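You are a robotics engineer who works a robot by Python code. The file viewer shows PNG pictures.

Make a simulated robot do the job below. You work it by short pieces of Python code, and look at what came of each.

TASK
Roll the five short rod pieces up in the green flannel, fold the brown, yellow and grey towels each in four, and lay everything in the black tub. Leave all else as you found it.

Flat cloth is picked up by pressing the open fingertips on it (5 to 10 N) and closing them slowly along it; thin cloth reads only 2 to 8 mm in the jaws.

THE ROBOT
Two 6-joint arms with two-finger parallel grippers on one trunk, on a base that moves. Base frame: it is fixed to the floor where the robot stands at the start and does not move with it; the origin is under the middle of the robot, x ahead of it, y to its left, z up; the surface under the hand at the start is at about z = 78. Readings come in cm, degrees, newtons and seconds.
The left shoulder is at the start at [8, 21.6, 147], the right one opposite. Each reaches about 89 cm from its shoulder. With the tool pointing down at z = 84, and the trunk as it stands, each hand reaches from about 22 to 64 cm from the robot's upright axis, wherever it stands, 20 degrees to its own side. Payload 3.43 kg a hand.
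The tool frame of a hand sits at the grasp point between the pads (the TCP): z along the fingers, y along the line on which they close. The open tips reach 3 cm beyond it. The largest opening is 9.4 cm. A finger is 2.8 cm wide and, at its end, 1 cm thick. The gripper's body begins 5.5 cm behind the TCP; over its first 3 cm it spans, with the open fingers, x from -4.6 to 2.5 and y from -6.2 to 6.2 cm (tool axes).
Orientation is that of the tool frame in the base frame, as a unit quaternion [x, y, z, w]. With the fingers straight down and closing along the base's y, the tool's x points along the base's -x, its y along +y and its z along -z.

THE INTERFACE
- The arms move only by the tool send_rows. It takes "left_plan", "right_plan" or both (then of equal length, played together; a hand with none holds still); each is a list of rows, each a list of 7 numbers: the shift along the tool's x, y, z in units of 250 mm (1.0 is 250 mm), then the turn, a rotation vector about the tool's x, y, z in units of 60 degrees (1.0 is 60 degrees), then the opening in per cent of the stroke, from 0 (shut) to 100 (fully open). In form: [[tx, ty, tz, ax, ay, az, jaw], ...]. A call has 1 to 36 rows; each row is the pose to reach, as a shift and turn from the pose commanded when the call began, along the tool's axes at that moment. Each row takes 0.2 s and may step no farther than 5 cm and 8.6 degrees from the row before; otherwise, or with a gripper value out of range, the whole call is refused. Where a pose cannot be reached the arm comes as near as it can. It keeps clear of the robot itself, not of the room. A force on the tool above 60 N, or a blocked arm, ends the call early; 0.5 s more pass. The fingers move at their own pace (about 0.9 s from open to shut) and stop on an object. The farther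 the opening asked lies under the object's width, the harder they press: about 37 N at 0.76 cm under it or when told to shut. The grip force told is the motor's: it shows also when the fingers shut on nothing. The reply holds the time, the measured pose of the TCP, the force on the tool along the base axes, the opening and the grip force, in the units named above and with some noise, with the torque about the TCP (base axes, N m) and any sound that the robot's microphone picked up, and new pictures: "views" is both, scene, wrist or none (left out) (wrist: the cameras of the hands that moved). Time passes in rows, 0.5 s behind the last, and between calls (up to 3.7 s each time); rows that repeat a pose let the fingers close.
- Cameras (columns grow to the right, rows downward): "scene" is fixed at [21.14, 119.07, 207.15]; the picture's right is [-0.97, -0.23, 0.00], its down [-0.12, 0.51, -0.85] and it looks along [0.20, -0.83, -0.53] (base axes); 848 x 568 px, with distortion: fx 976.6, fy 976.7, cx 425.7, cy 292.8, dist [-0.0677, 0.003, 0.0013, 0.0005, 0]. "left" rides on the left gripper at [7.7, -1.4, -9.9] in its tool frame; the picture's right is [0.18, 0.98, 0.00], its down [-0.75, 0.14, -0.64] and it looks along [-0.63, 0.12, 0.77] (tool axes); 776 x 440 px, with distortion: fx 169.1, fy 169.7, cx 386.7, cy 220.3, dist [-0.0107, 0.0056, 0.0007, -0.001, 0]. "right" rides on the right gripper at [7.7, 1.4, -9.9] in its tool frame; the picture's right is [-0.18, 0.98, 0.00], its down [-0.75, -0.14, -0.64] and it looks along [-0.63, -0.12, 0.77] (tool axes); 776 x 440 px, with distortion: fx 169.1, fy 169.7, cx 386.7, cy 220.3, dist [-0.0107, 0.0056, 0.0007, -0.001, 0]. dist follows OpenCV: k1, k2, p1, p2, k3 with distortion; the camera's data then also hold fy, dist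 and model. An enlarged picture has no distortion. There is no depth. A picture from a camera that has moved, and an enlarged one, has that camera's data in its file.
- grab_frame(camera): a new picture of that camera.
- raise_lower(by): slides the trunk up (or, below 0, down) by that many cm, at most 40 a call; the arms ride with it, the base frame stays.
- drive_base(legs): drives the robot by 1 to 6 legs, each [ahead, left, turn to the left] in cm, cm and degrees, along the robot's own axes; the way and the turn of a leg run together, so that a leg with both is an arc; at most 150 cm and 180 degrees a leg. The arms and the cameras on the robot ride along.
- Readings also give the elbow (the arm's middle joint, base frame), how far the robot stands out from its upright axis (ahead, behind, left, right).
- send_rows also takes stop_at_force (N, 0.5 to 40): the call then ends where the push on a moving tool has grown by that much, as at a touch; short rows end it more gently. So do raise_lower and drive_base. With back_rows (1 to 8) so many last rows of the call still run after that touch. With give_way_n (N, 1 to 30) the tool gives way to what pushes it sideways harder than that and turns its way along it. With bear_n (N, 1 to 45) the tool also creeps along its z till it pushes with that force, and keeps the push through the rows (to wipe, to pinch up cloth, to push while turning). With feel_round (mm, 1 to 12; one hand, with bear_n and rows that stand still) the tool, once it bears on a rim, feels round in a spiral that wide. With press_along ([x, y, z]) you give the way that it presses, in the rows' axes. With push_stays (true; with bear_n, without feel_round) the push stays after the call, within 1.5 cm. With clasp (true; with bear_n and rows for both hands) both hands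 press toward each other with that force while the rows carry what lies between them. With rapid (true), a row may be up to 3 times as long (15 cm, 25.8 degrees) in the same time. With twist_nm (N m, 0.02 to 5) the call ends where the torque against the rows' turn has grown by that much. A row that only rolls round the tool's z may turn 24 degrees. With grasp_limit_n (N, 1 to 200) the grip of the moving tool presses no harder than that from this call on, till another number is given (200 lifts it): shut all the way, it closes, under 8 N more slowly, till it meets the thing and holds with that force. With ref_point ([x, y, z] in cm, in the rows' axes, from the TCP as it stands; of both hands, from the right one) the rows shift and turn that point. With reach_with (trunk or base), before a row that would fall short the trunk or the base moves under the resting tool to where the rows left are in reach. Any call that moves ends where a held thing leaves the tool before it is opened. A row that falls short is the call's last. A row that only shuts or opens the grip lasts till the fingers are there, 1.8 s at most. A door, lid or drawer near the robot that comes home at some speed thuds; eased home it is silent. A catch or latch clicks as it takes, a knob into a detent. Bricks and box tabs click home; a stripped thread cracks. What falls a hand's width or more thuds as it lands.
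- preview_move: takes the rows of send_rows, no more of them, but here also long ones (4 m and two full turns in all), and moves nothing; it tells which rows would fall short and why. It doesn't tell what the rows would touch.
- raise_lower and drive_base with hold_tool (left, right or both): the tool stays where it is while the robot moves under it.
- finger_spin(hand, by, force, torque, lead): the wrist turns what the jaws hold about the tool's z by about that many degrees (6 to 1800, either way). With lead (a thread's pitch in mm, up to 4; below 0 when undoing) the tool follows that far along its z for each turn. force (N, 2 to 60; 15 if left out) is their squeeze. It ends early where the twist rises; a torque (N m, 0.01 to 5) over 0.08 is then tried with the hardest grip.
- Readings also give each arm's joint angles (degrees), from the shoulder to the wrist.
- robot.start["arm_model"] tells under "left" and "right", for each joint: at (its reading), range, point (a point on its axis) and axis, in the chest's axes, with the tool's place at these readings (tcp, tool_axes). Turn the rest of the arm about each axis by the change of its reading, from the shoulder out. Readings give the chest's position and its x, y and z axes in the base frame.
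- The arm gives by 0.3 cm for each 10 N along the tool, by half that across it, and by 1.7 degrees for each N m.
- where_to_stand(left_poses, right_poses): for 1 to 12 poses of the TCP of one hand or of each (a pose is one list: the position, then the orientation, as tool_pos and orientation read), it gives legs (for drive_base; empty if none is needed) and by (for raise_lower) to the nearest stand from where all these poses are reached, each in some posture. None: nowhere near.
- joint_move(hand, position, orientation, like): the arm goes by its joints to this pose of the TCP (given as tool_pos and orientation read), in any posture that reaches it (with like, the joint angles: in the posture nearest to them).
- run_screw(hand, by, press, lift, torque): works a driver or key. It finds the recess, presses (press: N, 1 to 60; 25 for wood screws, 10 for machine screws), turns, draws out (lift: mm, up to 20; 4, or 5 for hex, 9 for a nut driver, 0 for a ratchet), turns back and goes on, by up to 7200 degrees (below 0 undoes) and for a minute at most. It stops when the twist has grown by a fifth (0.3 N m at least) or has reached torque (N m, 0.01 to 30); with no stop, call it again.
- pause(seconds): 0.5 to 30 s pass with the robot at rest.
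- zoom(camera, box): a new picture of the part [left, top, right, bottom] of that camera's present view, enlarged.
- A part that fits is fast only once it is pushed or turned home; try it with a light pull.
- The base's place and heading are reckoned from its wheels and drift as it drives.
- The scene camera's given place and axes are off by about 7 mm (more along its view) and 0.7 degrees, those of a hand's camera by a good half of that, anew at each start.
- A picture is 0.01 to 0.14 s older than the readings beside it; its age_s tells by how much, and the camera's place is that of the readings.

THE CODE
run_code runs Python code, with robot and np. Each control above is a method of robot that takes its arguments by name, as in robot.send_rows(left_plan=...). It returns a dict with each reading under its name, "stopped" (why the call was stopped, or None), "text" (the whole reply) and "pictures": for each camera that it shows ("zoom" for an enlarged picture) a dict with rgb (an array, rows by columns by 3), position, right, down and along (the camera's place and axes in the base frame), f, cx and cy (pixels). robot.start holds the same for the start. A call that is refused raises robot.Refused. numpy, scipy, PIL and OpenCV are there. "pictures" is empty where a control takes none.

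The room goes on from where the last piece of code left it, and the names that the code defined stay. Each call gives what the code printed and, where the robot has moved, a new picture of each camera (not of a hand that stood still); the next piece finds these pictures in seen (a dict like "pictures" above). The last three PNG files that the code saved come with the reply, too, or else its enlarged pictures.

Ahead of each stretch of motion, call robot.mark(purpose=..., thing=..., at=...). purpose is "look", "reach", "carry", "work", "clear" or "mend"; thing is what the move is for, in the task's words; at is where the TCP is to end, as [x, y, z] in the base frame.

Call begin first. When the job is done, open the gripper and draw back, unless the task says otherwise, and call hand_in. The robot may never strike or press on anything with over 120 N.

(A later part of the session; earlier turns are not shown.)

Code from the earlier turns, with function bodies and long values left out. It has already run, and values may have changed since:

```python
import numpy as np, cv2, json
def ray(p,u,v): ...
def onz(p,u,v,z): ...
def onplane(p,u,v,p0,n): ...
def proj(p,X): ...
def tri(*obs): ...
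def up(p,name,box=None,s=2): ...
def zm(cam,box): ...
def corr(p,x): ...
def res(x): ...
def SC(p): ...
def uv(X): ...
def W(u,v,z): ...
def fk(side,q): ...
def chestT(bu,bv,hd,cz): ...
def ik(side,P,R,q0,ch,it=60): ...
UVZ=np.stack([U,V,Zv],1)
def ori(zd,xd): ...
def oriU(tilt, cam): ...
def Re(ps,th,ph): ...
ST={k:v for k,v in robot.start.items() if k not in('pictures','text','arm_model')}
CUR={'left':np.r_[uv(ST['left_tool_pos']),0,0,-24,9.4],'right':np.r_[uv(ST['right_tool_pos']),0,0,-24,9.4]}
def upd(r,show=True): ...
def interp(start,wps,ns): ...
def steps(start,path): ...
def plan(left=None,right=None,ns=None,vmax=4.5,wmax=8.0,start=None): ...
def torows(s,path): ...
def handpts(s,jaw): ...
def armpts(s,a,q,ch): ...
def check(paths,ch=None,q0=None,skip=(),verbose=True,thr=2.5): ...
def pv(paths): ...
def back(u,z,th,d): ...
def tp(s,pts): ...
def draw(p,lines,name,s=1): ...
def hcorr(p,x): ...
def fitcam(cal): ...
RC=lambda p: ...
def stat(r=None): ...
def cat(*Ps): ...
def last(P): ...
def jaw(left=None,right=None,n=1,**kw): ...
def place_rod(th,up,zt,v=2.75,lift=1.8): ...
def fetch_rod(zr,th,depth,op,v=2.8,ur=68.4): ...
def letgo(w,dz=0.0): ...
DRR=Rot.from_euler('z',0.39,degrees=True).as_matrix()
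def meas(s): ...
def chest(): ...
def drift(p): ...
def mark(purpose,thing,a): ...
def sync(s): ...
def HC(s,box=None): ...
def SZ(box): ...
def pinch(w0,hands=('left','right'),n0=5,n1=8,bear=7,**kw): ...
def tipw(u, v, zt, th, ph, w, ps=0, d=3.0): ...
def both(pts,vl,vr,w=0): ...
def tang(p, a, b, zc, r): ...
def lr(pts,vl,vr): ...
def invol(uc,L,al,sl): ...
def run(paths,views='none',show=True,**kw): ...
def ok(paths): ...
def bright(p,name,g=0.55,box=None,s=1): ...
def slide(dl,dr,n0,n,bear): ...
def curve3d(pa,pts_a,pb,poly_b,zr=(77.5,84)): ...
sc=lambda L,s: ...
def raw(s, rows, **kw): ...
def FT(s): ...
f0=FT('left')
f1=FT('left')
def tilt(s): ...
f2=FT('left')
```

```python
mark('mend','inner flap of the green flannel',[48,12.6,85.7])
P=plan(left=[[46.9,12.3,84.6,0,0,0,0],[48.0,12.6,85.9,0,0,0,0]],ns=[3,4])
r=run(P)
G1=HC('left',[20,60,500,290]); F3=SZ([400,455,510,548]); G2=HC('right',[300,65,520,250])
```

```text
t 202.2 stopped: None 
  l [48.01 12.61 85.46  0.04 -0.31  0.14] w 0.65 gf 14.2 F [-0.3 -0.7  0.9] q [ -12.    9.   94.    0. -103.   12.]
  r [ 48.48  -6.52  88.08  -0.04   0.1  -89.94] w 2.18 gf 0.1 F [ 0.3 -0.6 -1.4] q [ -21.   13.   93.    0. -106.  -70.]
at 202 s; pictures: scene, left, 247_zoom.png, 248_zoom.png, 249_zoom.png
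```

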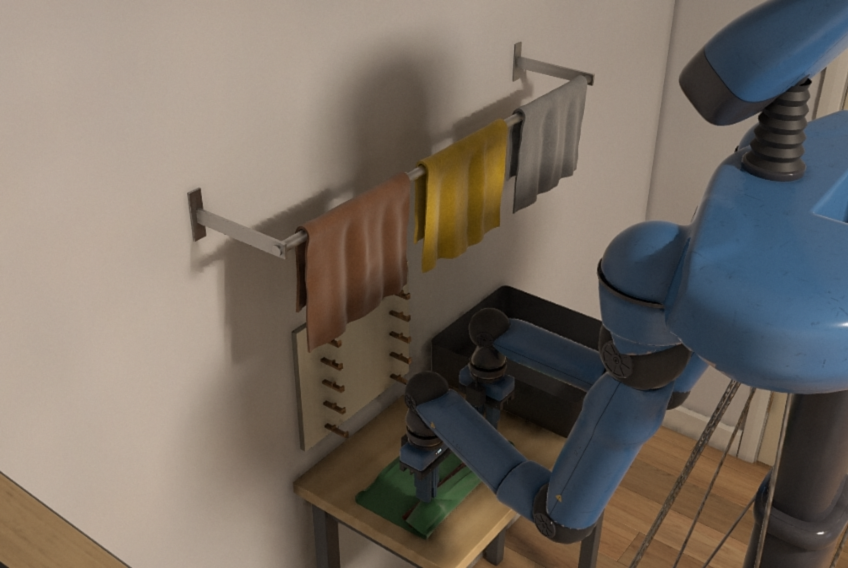

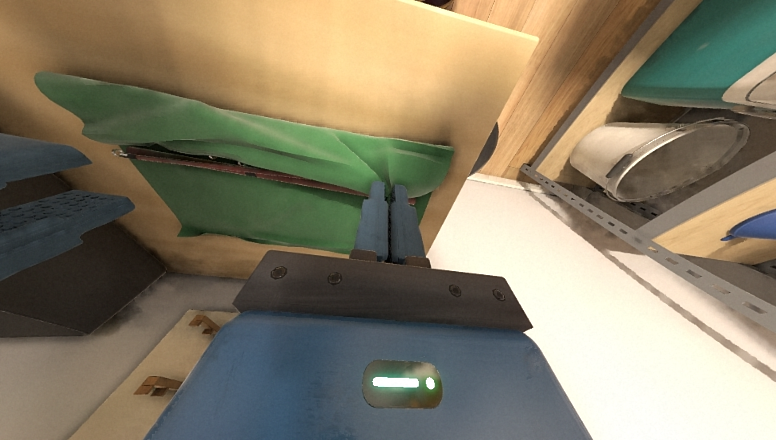

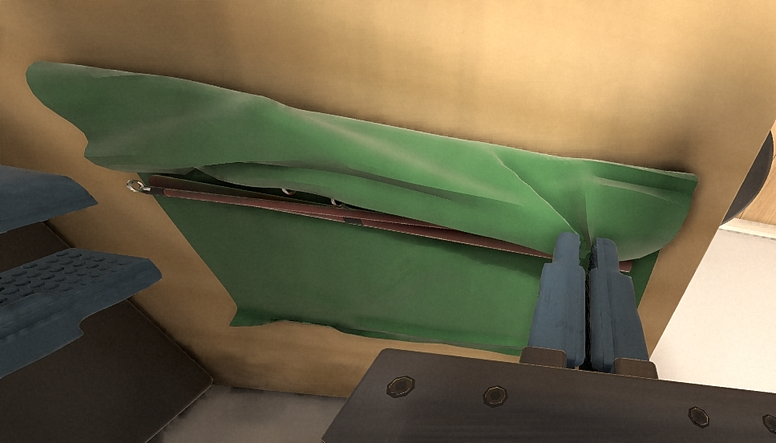

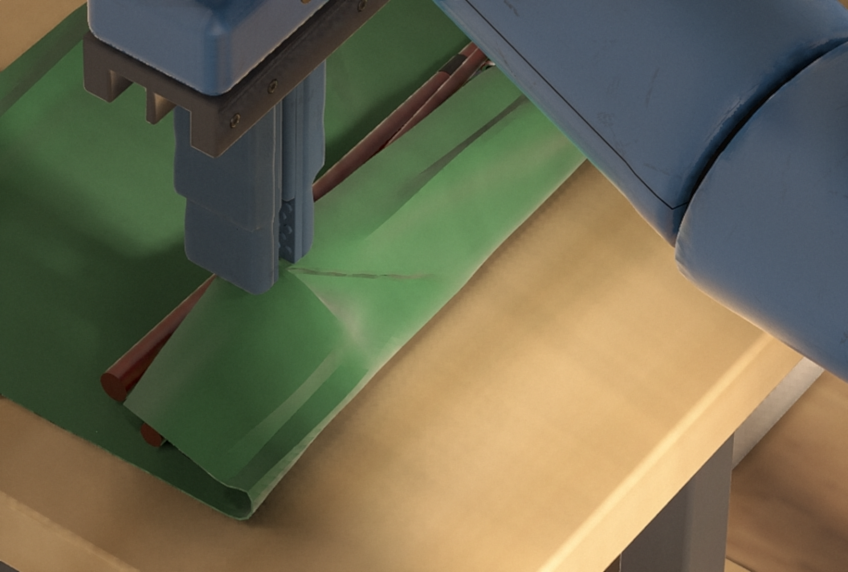

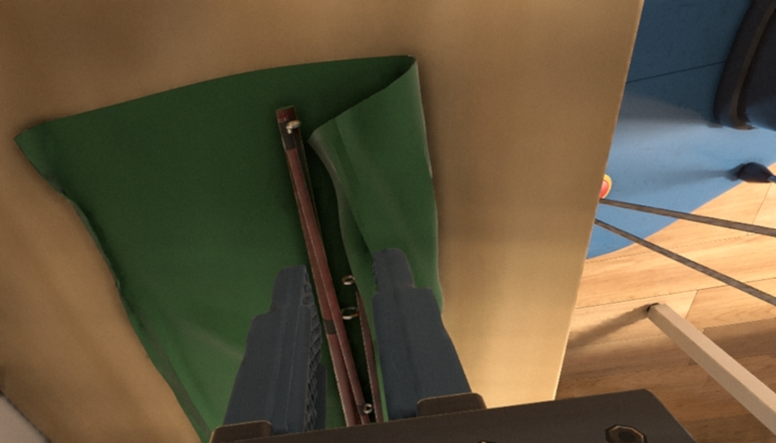

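```python
G1=HC('left',[20,60,260,200]); G2=HC('right',[330,65,470,215])
bright(G1,'a.png',0.7,s=1.5); bright(G2,'b.png',0.6,s=1.5)
```

```text
at 202 s; pictures: a.png, b.png
```

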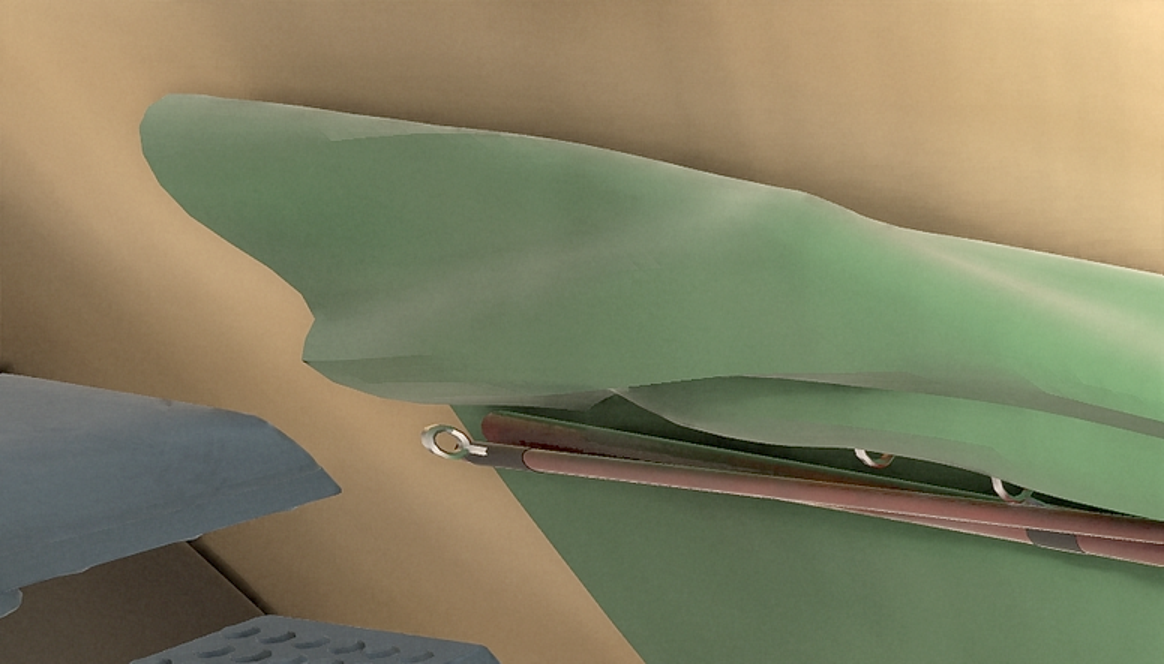

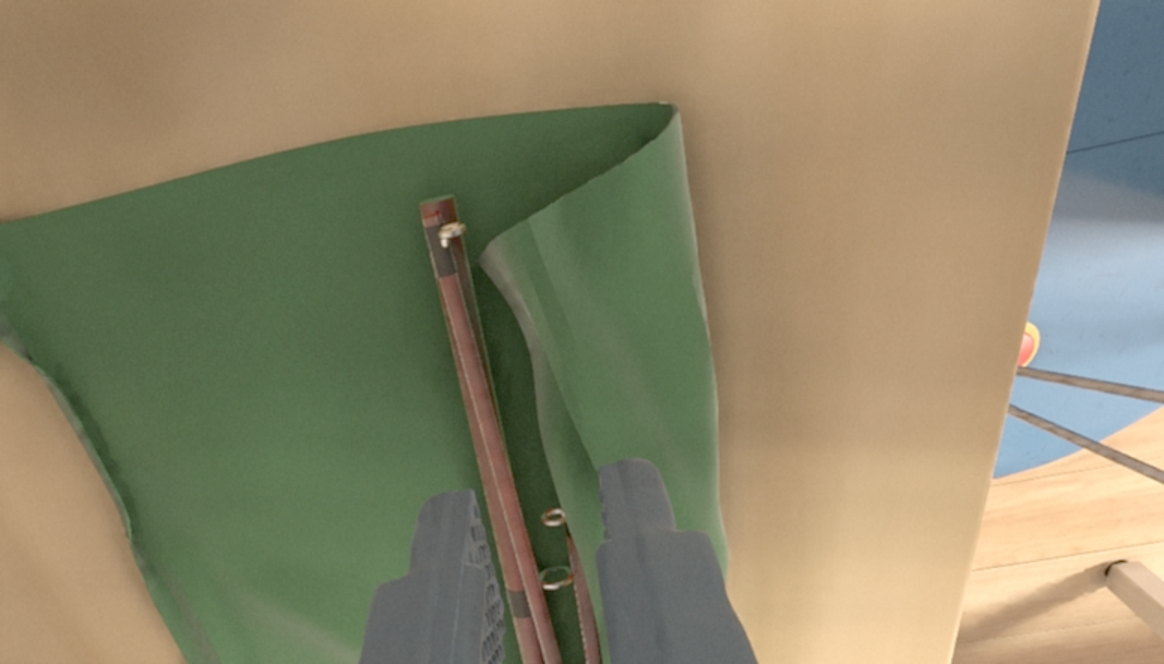

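```python
for l,r_ in[((303,359),(480,261)),((314,318),(527,220)),((612,392),(535,360)),((150,110),(678,110))]:
    X,e=tri((G1,l[0]/1.5,l[1]/1.5),(G2,r_[0]/1.5,r_[1]/1.5)); print(uv(X).round(1),e)
zf=sc([(500,240),(520,290),(545,355),(575,420),(600,470)],1.5); ed=sc([(535,360),(540,430),(562,505),(580,570),(597,640)],1.5)
print('zfold',curve3d(G1,sc([(480,397),(620,388),(750,377)],1.5),G2,zf))
print('edge',curve3d(G1,sc([(650,412),(720,435),(850,448),(1000,475)],1.5),G2,ed))
print('near side',[uv(onz(G2,a/1.5,b/1.5,79.3)).round(1) for a,b in[(682,130),(710,340),(720,520)]],[uv(onz(G1,a/1.5,b/1.5,79.3)).round(1) for a,b in[(500,132),(800,190),(1160,273)]])
print('rod4',[uv(onz(G2,a/1.5,b/1.5,78.7)).round(1) for a,b in[(438,205),(522,600)]],uv(onz(F3,115,385,78.65)).round(1),'near L',uv(onz(F3,250,510,78.6)).round(1),uv(onz(F3,460,290,78.8)).round(1))
```

```text
[ 48.5 -10.8  81.1] [0.72, 0.72]
[ 47.8 -11.2  80.3] [0.41, 0.41]
[48.4 -8.2 79.4] [0.14, 0.14]
[ 44.9 -12.2  79.6] [0.1, 0.1]
zfold [array([ 48.8, -10.7,  79.5,   1. ]), array([48.5, -8.7, 78.8,  0. ]), array([47.8, -6.2, 78.7,  0.5])]
edge [array([48.6, -7.8, 79.4,  0. ]), array([48.7, -6.4, 79.6,  0.1]), array([48.4, -3.9, 79.7,  0. ]), array([48.1, -0.7, 80.3,  0.1])]
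near side [array([ 44.9, -11.9,  79.3]), array([44.4, -7.7, 79.3]), array([44.3, -3. , 79.3])] [array([44.2, -7.4, 79.3]), array([44.2, -3.1, 79.3]), array([44.3,  2.5, 79.3])]
rod4 [array([ 50.1, -11.5,  78.7]), array([50.2, -1. , 78.7])] [50.2 16.4 78.6] near L [44.  17.9 78.6] [44.2  7.  78.8]
at 202 s; pictures: none, as the robot has not moved
```

```python
mark('mend','inner flap of the green flannel',[47.0,-4.6,83.5])
P=plan(right=[[47.0,-4.6,84.4,0,0,0,2.7]],ns=[8]); check(P)
if ok(P): r=run(P)
print(tilt('right')); f0=FT('right')
G2=HC('right',[280,100,620,260])
raw('right',[[0,0,0,0.3-tilt('right')[0],0,0,2.7]]*7,bear_n=11); f1=FT('right'); print(tilt('right'),f0,f1,CUR['right'][:3])
cy=lambda f0,f1:(f1[1][0]-f0[1][0]+0.03*(f1[0][1]-f0[0][1]))/(f1[0][2]-f0[0][2])*100
print('contact y',cy(f0,f1))
G2=HC('right',[280,100,620,260]); G1=HC('left',[20,60,360,240])
```

```text
right 17 rows; ik err 0.0 @ 8 qmin [ -24.   11.   88.   -0. -106.  -69.] qmax [ -21.   13.   93.    0. -100.   24.] dq 8.0 {}
 arm gap 4.7 @ 12
t 206.0 stopped: None 
  l [47.98 12.61 85.42  0.09 -0.31  0.18] w 0.65 gf 13.6 F [-0.3 -0.7  0.9] q [ -12.    9.   94.    0. -102.   12.]
  r [46.98 -4.54 84.32  0.    0.   -0.  ] w 2.5 gf 0.1 F [ 0.1 -0.4 -1.2] q [ -24.   11.   88.   -0. -100.   24.]
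(np.float64(0.3), np.float64(-0.29))
(np.float64(-0.05), np.float64(0.22)) (array([-0.08, -0.4 ,  1.2 ]), array([-0.06,  0.04,  0.09])) (array([ -0. ,   0.1, -11.4]), array([ 0.12, -0.01, -0.08])) [47.03 -4.56 83.37]
contact y -1.520402363037583
at 208 s; pictures: scene, right, 255_zoom.png, 257_zoom.png, 258_zoom.png
```

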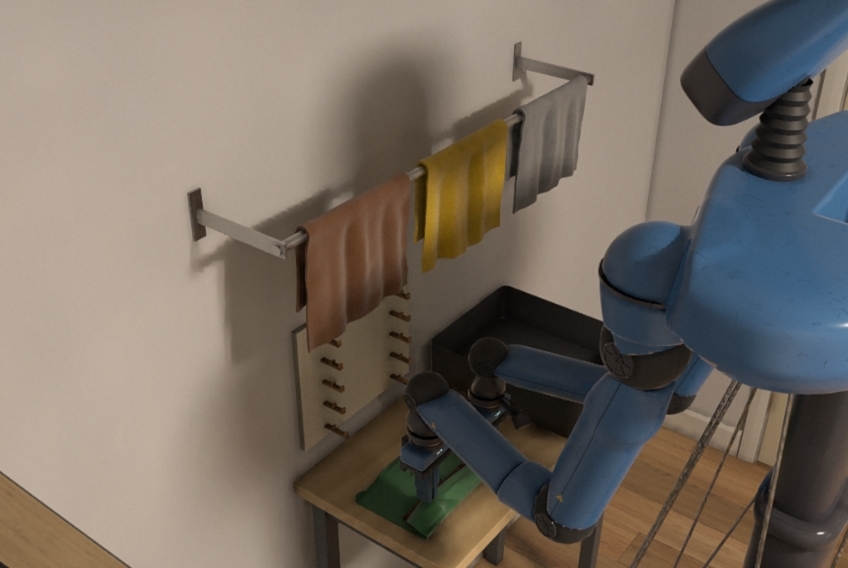

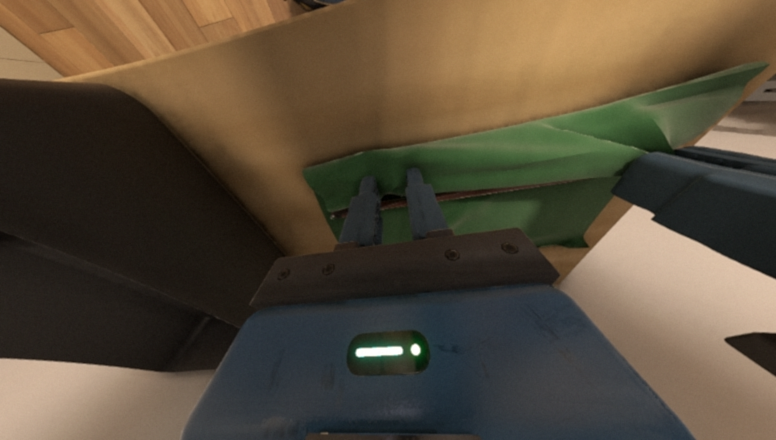

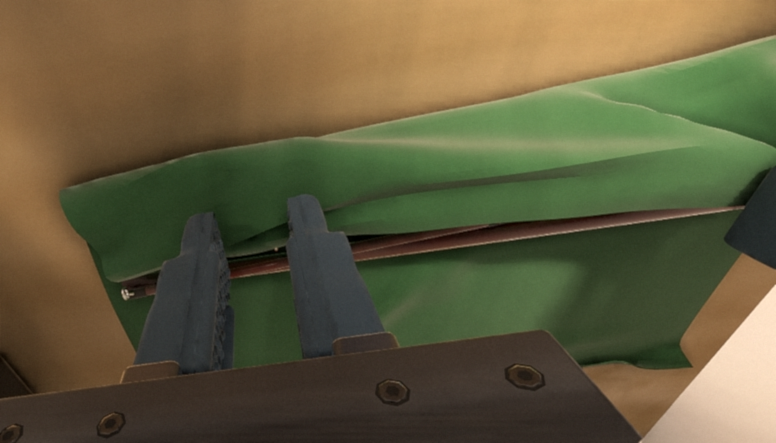

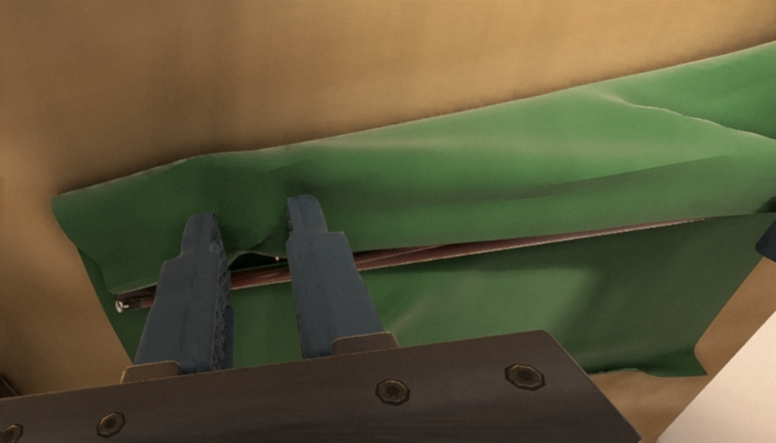

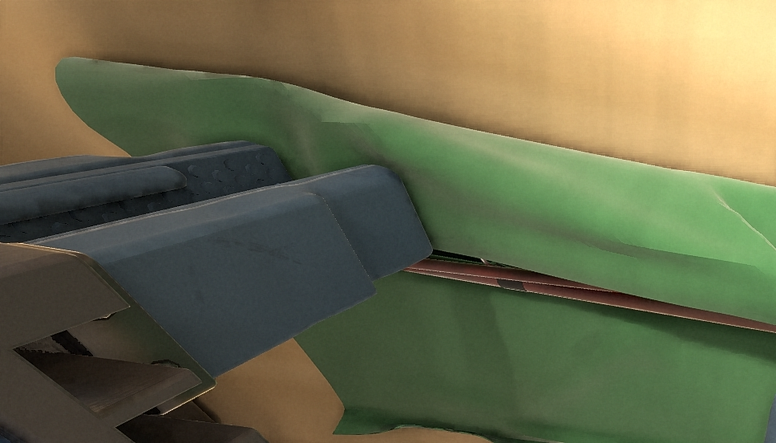

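```python
raw('right',[[0,0,0,0.55,0,0,w] for w in(2.5,2.5,2.5,2.1,1.7,1.3,0.9,0.4,0,0)],bear_n=12); stat(); print(tilt('right'))
G2=HC('right',[280,100,620,260]); G1=HC('left',[20,60,460,280])
```

```text
l [47.9  12.5  85.47  0.25 -0.24  0.24] w 0.65 gf 14.5 F [-0.3 -4.5  0.5] q [ -12.    9.   94.    1. -102.   13.]
  r [47.06 -4.44 83.37  0.    0.   -0.  ] w 0.39 gf 7.0 F [ 1.2  2.9 12.2] q [-24.  12.  86.  -0. -98.  24.]
(np.float64(0.09), np.float64(0.14))
at 215 s; pictures: scene, right, 261_zoom.png, 262_zoom.png
```

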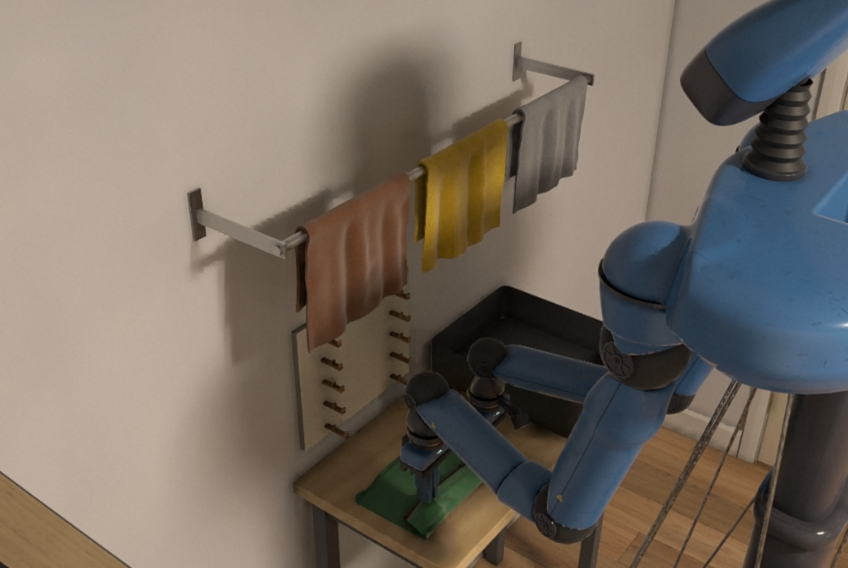

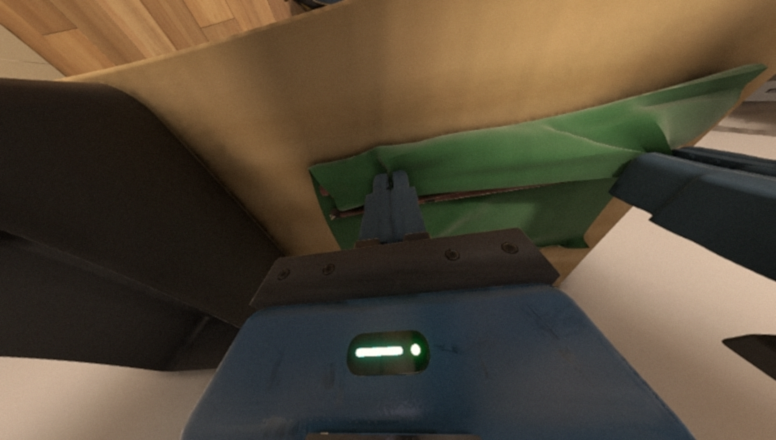

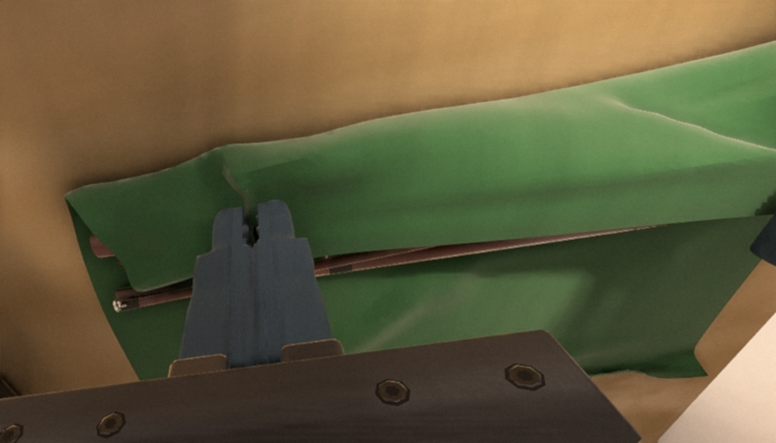

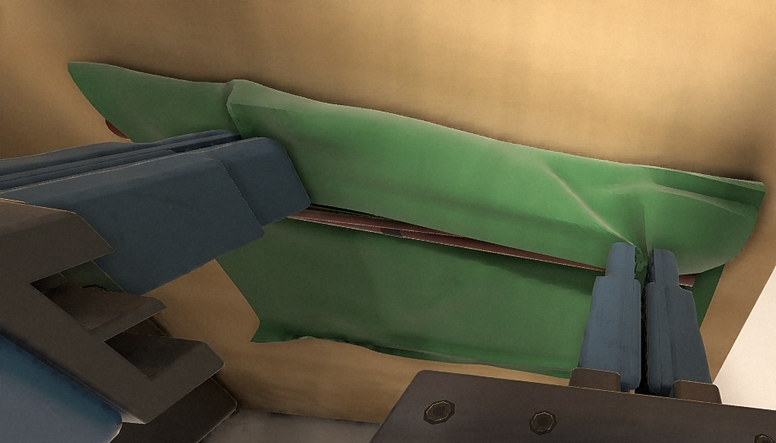

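```python
mark('work','roll the inner flap of the green flannel over the rod pieces',[50.3,12.3,83.3])
P=plan(left=[[48.3,12.3,85.4,0,0,0,0],[49.6,12.25,84.6,0,0,0,0],[50.3,12.2,83.5,0,0,0,0]],right=[[47.3,-4.55,85.2,0,0,0,0],[48.7,-4.6,85.1,0,0,0,0],[49.5,-4.65,84.1,0,0,0,0]],ns=[4,4,4])
r=run(P)
G2=HC('right',[280,100,620,260]); G1=HC('left',[20,60,500,300]); F3=SZ([385,455,500,548])
```

```text
t 217.8 stopped: None 
  l [50.35 12.28 83.53  0.01 -0.09 -0.01] w 0.65 gf 14.6 F [-0.8 -4.5  1.7] q [-12.  12.  86.   0. -98.  12.]
  r [49.44 -4.69 83.51  0.03 -0.2  -0.13] w 0.34 gf 5.5 F [-0.5  4.6 -0.4] q [-22.  15.  82.  -0. -97.  22.]
at 218 s; pictures: scene, right, left, 265_zoom.png, 266_zoom.png, 267_zoom.png
```

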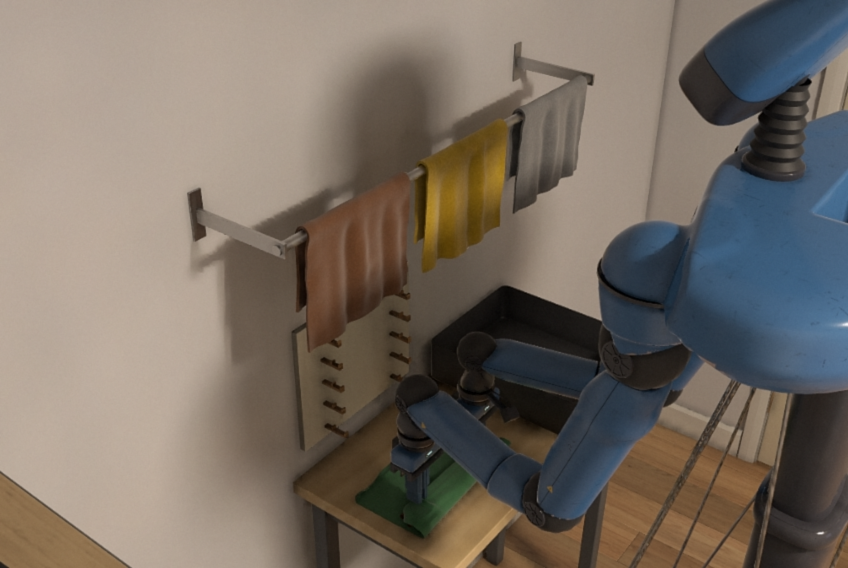

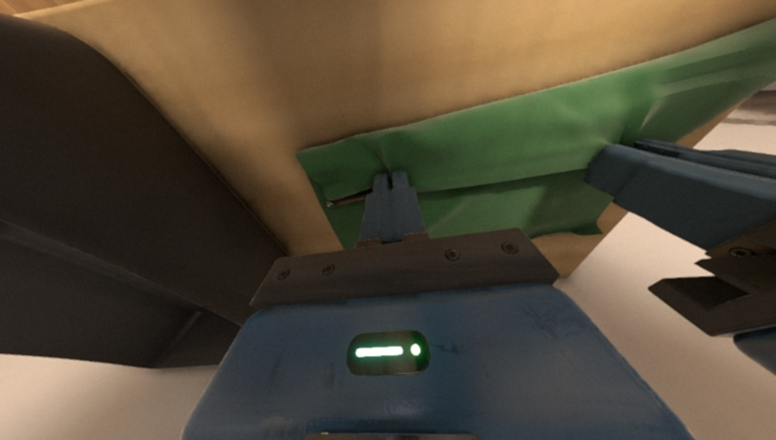

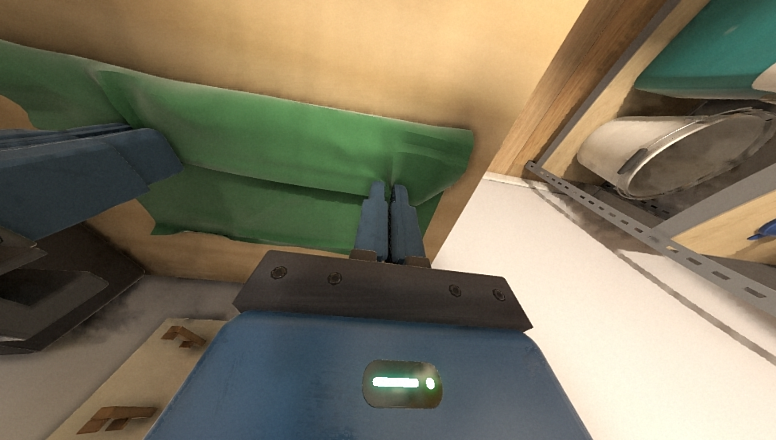

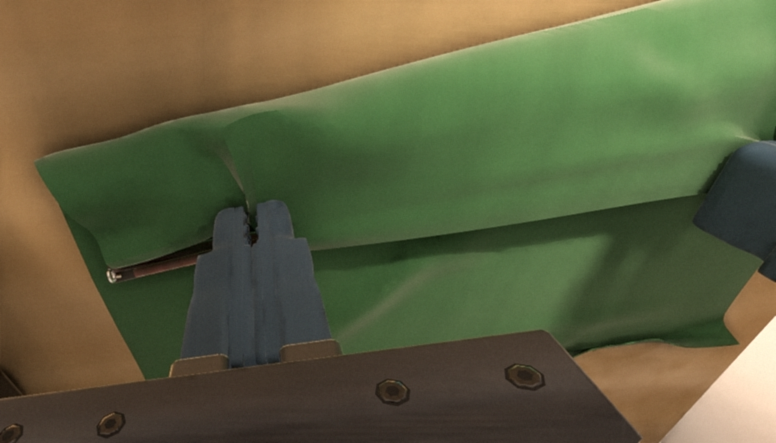

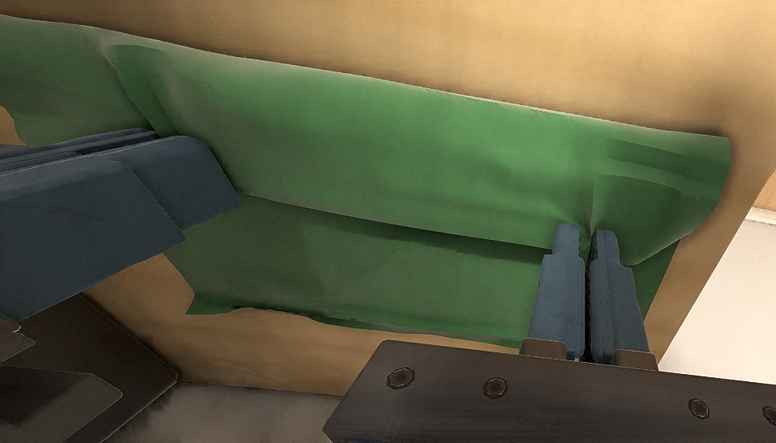

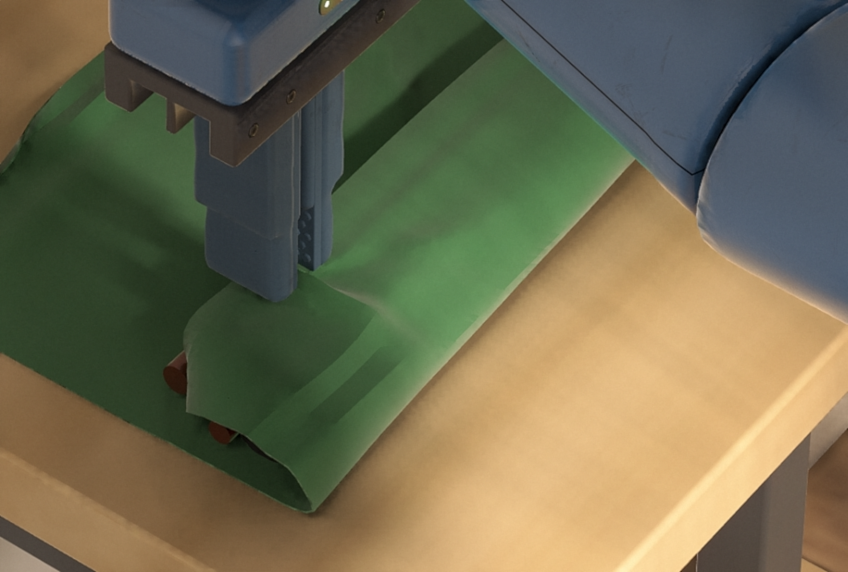

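```python
print('near S',[uv(onz(F3,a,b,78.7)).round(1) for a,b in[(316,505),(470,335),(635,160)]],'near R',[uv(onz(G2,a,b,78.9)).round(1) for a,b in[(37,160),(200,117),(400,66)]])
print('rod4 L',uv(onz(F3,176,378,78.65)).round(1),'rod2 L',uv(onz(F3,220,432,78.5)).round(1),'rod1 R',uv(onz(G2,125,274,79.5)).round(1))
print('edge',curve3d(G2,[(330,250),(450,233),(600,210),(690,196)],G1,[(243,192),(400,224),(552,249)]))
print('edge R end',[uv(onz(G2,a,b,80.2)).round(1) for a,b in[(108,266),(160,255),(205,240)]])
print('far edge',[uv(onz(G2,a,b,78.6)).round(1) for a,b in[(738,345),(620,343)]],[uv(onz(G1,a,b,78.6)).round(1) for a,b in[(187,314),(250,310),(400,335)]])
```

```text
near S [array([44.3, 18. , 78.7]), array([44.8,  9.7, 78.7]), array([45.2,  0.4, 78.7])] near R [array([ 45.8, -12.3,  78.9]), array([45.4, -6.1, 78.9]), array([45.2,  0.6, 78.9])]
rod4 L [50.7 16.4 78.6] rod2 L [48.4 17.3 78.5] rod1 R [ 50.8 -10.8  79.5]
edge [array([52.4, -1.7, 77.5,  0.5]), array([50.8,  2.5, 80.2,  0. ]), array([48.7,  4.7, 83.6,  0. ]), array([50.9, 10.8, 80.1,  0.3])]
edge R end [array([ 49.8, -11. ,  80.2]), array([49.7, -8.7, 80.2]), array([49.4, -6.8, 80.2])]
far edge [array([61.7, 19.6, 78.6]), array([60.4, 13.3, 78.6])] [array([ 62.5, -15. ,  78.6]), array([ 61.1, -10.2,  78.6]), array([61.9, -0. , 78.6])]
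at 218 s; pictures: none, as the robot has not moved
```

```python
mark('work','roll the inner flap of the green flannel over the rod pieces',[50.4,-4.7,83.5])
P=plan(left=[[50.5,12.25,83.5,0,0,0,0]],right=[[50.5,-4.65,83.6,0,0,0,0]],ns=[3])
r=run(P,show=False)
r=jaw(left=2.8,right=2.8)
mark('reach','bundle of rod pieces in the green flannel',[48.3,11,81.4])
P=plan(left=[[50.4,12.2,85.6,0,0,10,3.2],[48.3,11.0,85.6,0,0,90,7.8]],right=[[50.4,-4.7,85.6,0,0,-10,3.2],[48.6,-5.0,85.6,0,0,-90,7.6]],ns=[3,8]); check(P)
if ok(P): r=run(P)
G1=HC('left',[270,50,530,270]); G2=HC('right',[250,30,510,250]); F3=SZ([350,450,500,560])
```

```text
t 219.5 stopped: None 
  l [50.57 12.32 83.41  0.    0.    0.  ] w 2.76 gf 0.1 F [-0.6 -1.9  1.1] q [-12.  13.  85.  -0. -98.  12.]
  r [50.46 -4.79 83.58  0.   -0.   -0.  ] w 2.83 gf 0.0 F [-0.6  0.7 -0.1] q [-22.  16.  80.  -0. -96.  22.]
left 17 rows; ik err 0.01 @ 2 qmin [ -14.   10.   86.   -0. -102.  -75.] qmax [-12.  13.  93.  -0. -98.  11.] dq 8.0 {}
right 17 rows; ik err 0.01 @ 0 qmin [ -22.   14.   81.   -0. -101.  -68.] qmax [-22.  16.  87.   0. -97.  20.] dq 8.0 {}
 arm gap 3.4 @ 5
t 223.2 stopped: None 
  l [48.3  11.   85.62 -0.02 -0.13 89.83] w 7.75 gf 0.0 F [-0.8 -0.9  0.1] q [ -15.   10.   92.   -0. -102.  -75.]
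  r [ 48.63  -4.99  85.6    0.01  -0.03 -90.05] w 7.44 gf 0.1 F [ 0.4 -1.9  0.3] q [ -22.   14.   87.   -0. -101.  -68.]
at 223 s; pictures: scene, right, left, 273_zoom.png, 274_zoom.png, 275_zoom.png
```

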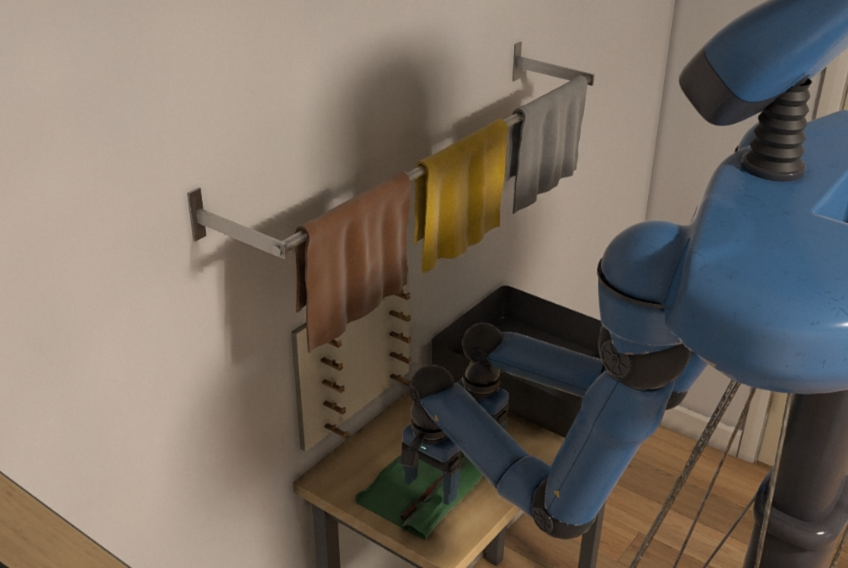

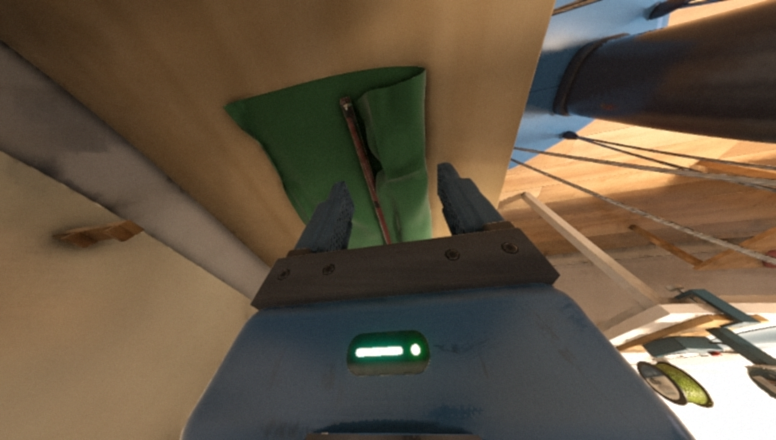

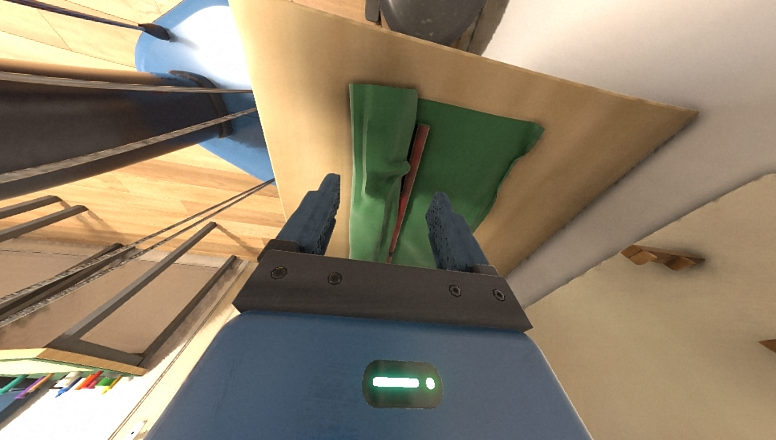

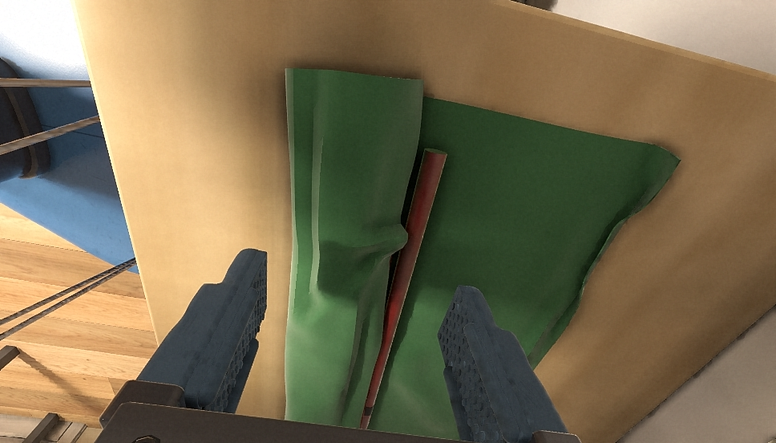

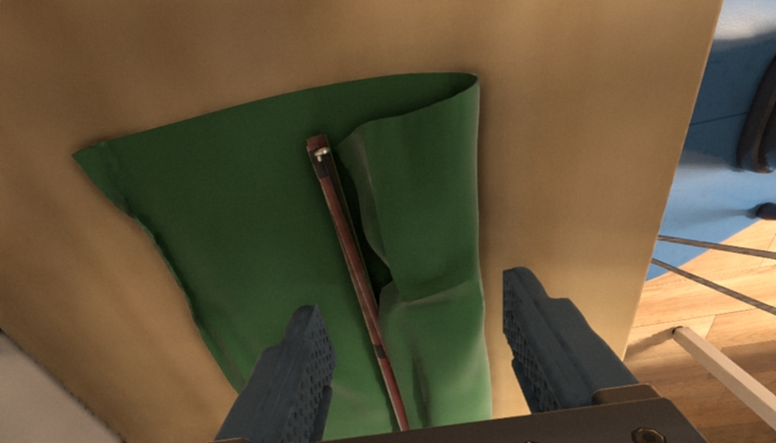

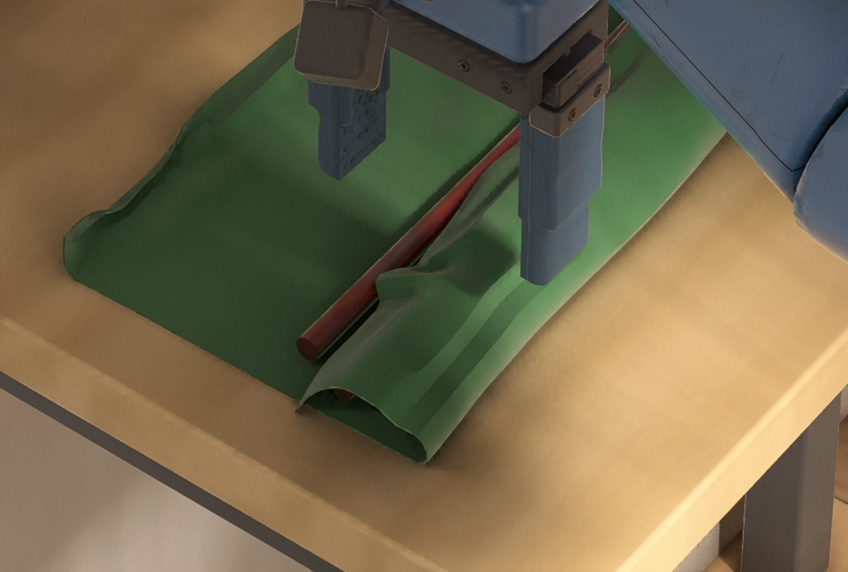

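```python
print('near L',[uv(onz(G1,a,b,79)).round(2) for a,b in[(285,70),(292,220),(287,400)]],'R',[uv(onz(G2,a,b,79)).round(2) for a,b in[(479,78),(478,200),(485,330)]])
print('rod4',[uv(onz(G1,a,b,78.7)).round(2) for a,b in[(436,153),(398,300)]],[uv(onz(G2,a,b,78.8)).round(2) for a,b in[(316,140),(362,290)]])
print('pleats',uv(tri((G1,405,238),(F3,378,285))[0]).round(1),[uv(onz(G2,a,b,81)).round(1) for a,b in[(382,292),(420,295)]])
```

```text
near L [array([44.06, 17.96, 79.  ]), array([44.65, 12.32, 79.  ]), array([45.06, -1.03, 79.  ])] R [array([ 45.14, -12.01,  79.  ]), array([45.33, -8.02, 79.  ]), array([45.2 , -1.33, 79.  ])]
rod4 [array([50.61, 16.32, 78.7 ]), array([50.91,  8.7 , 78.7 ])] [array([ 51.59, -11.34,  78.8 ]), array([51.4 , -4.83, 78.8 ])]
pleats [50.4 12.4 78.7] [array([50.1, -5.5, 81. ]), array([48.4, -5. , 81. ])]
at 223 s; pictures: none, as the robot has not moved
```

```python
mark('work','gather the rod pieces on the green flannel',[46.3,15.2,81.4])
P=plan(left=[[47.95,15.0,84.5,0,0,90,7.4],[47.95,15.2,81.4,0,0,90,7.4]],right=[[48.83,-8.4,84.5,0,0,-90,7.4],[48.83,-8.6,81.4,0,0,-90,7.4]],ns=[3,4]); check(P)
r=run(P)
P=plan(left=[[46.25,15.2,81.4,0,0,90,4.0]],right=[[47.1,-8.6,81.4,0,0,-90,3.9]],ns=[12])
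r=run(P,grasp_limit_n=12)
G1=HC('left',[290,80,510,250]); G2=HC('right',[270,70,490,240]); F3=SZ([370,465,490,555])
```

```text
left 7 rows; ik err 0.01 @ 3 qmin [ -13.    8.   88.   -0. -102.  -81.] qmax [ -9.   9.  93.   0. -95. -77.] dq 3.0 {'table': (0.4, 6, 0)}
right 7 rows; ik err 0.01 @ 3 qmin [ -21.   12.   82.    0. -101.  -72.] qmax [-18.  13.  88.   0. -94. -69.] dq 2.0 {'table': (0.4, 6, 0)}
 arm gap 8.7 @ 0
t 224.9 stopped: None 
  l [47.93 15.21 81.35 -0.01  0.03 90.35] w 7.46 gf 0.1 F [-0.5 -0.8  1.6] q [ -9.   7.  88.   0. -95. -81.]
  r [ 48.83  -8.57  81.38   0.02   0.32 -90.13] w 7.44 gf 0.0 F [ 1.5 -1.3 -1.3] q [-18.  12.  83.   0. -94. -72.]
t 228.5 stopped: None 
  l [46.27 15.19 81.43 -0.02  0.13 89.67] w 3.95 gf 0.8 F [ 0.2 -1.4  1.5] q [ -9.   5.  91.   0. -96. -80.]
  r [ 47.15  -8.6   81.44  -0.02  -0.13 -90.17] w 3.9 gf 0.6 F [ 0.4 -1.  -0.3] q [-18.   9.  86.   0. -95. -72.]
at 229 s; pictures: scene, right, left, 279_zoom.png, 280_zoom.png, 281_zoom.png
```

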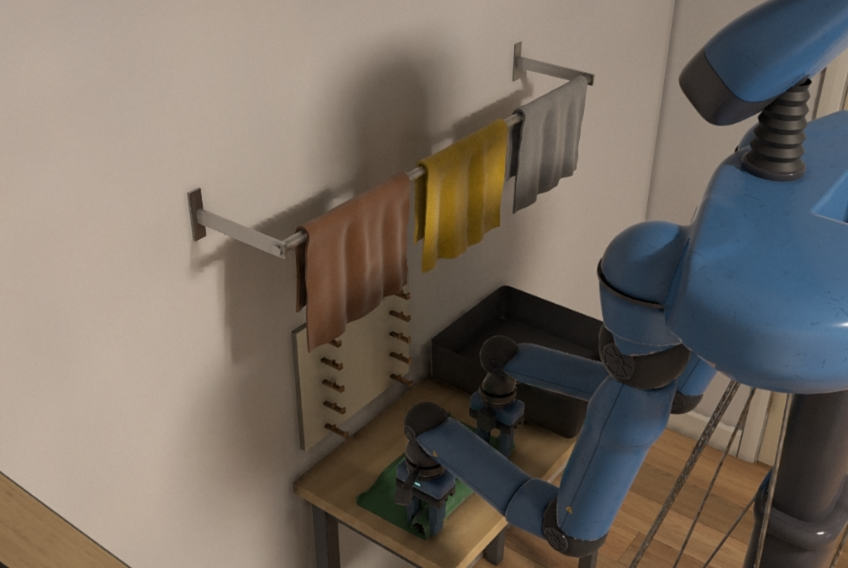

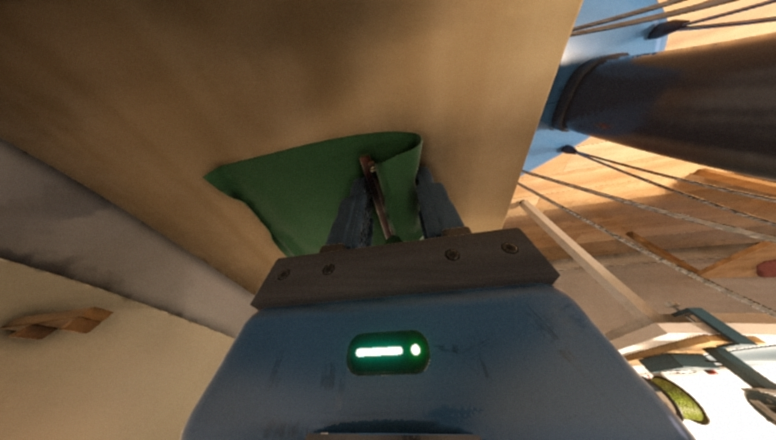

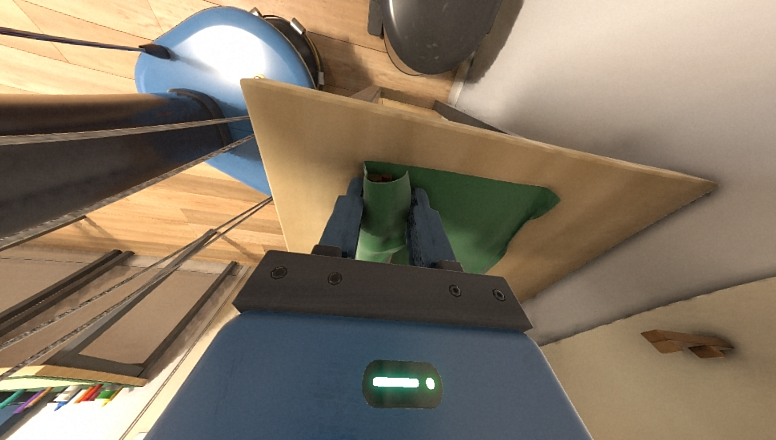

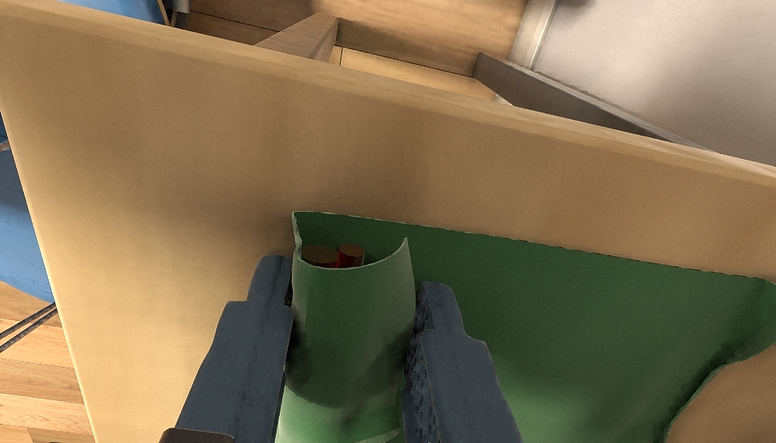

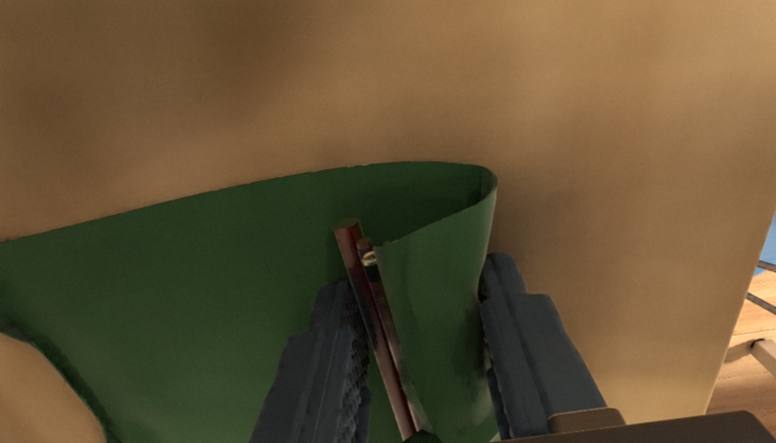

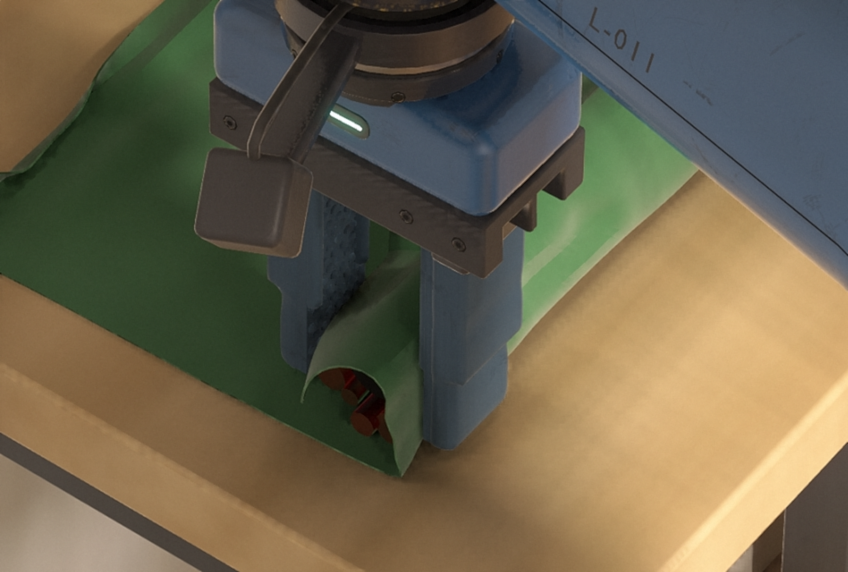

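```python
P=plan(left=[[46.02,15.2,81.4,0,0,90,3.5]],right=[[46.7,-8.6,81.4,0,0,-90,3.0]],ns=[5])
r=run(P)
mark('clear','bundle of rod pieces in the green flannel',[52,10,87])
P=plan(left=[[46.3,15.2,81.5,0,0,90,5.0],[46.5,15.0,85.8,0,0,90,5.0],[52,12,87,0,0,90,3]],right=[[47.0,-8.6,81.5,0,0,-90,4.6],[47.2,-8.4,85.8,0,0,-90,4.6],[52,-5.5,87,0,0,-90,3]],ns=[4,4,4])
r=run(P)
G1=HC('left',[240,50,500,270]); G2=HC('right',[280,30,540,250]); F3=SZ([350,450,500,560])
```

```text
t 234.4 stopped: None 
  l [45.97 15.16 81.43  0.04  0.19 89.99] w 3.48 gf 0.6 F [-0.9 -0.7  0.9] q [-10.   4.  92.  -0. -96. -80.]
  r [ 46.63  -8.61  81.36  -0.02   0.13 -90.08] w 2.91 gf 0.7 F [ 2.2 -0.5  0.2] q [-19.   8.  87.  -0. -95. -71.]
t 237.4 stopped: None 
  l [52.   12.03 86.93 -0.02 -0.35 89.98] w 3.48 gf 0.0 F [-0.4  1.   1.8] q [ -12.   16.   87.    0. -103.  -78.]
  r [ 52.06  -5.51  87.02  -0.02  -0.51 -90.08] w 3.2 gf 0.1 F [ 0.2 -0.8 -1.4] q [ -20.   19.   82.    0. -102.  -70.]
at 237 s; pictures: scene, right, left, 285_zoom.png, 286_zoom.png, 287_zoom.png
```

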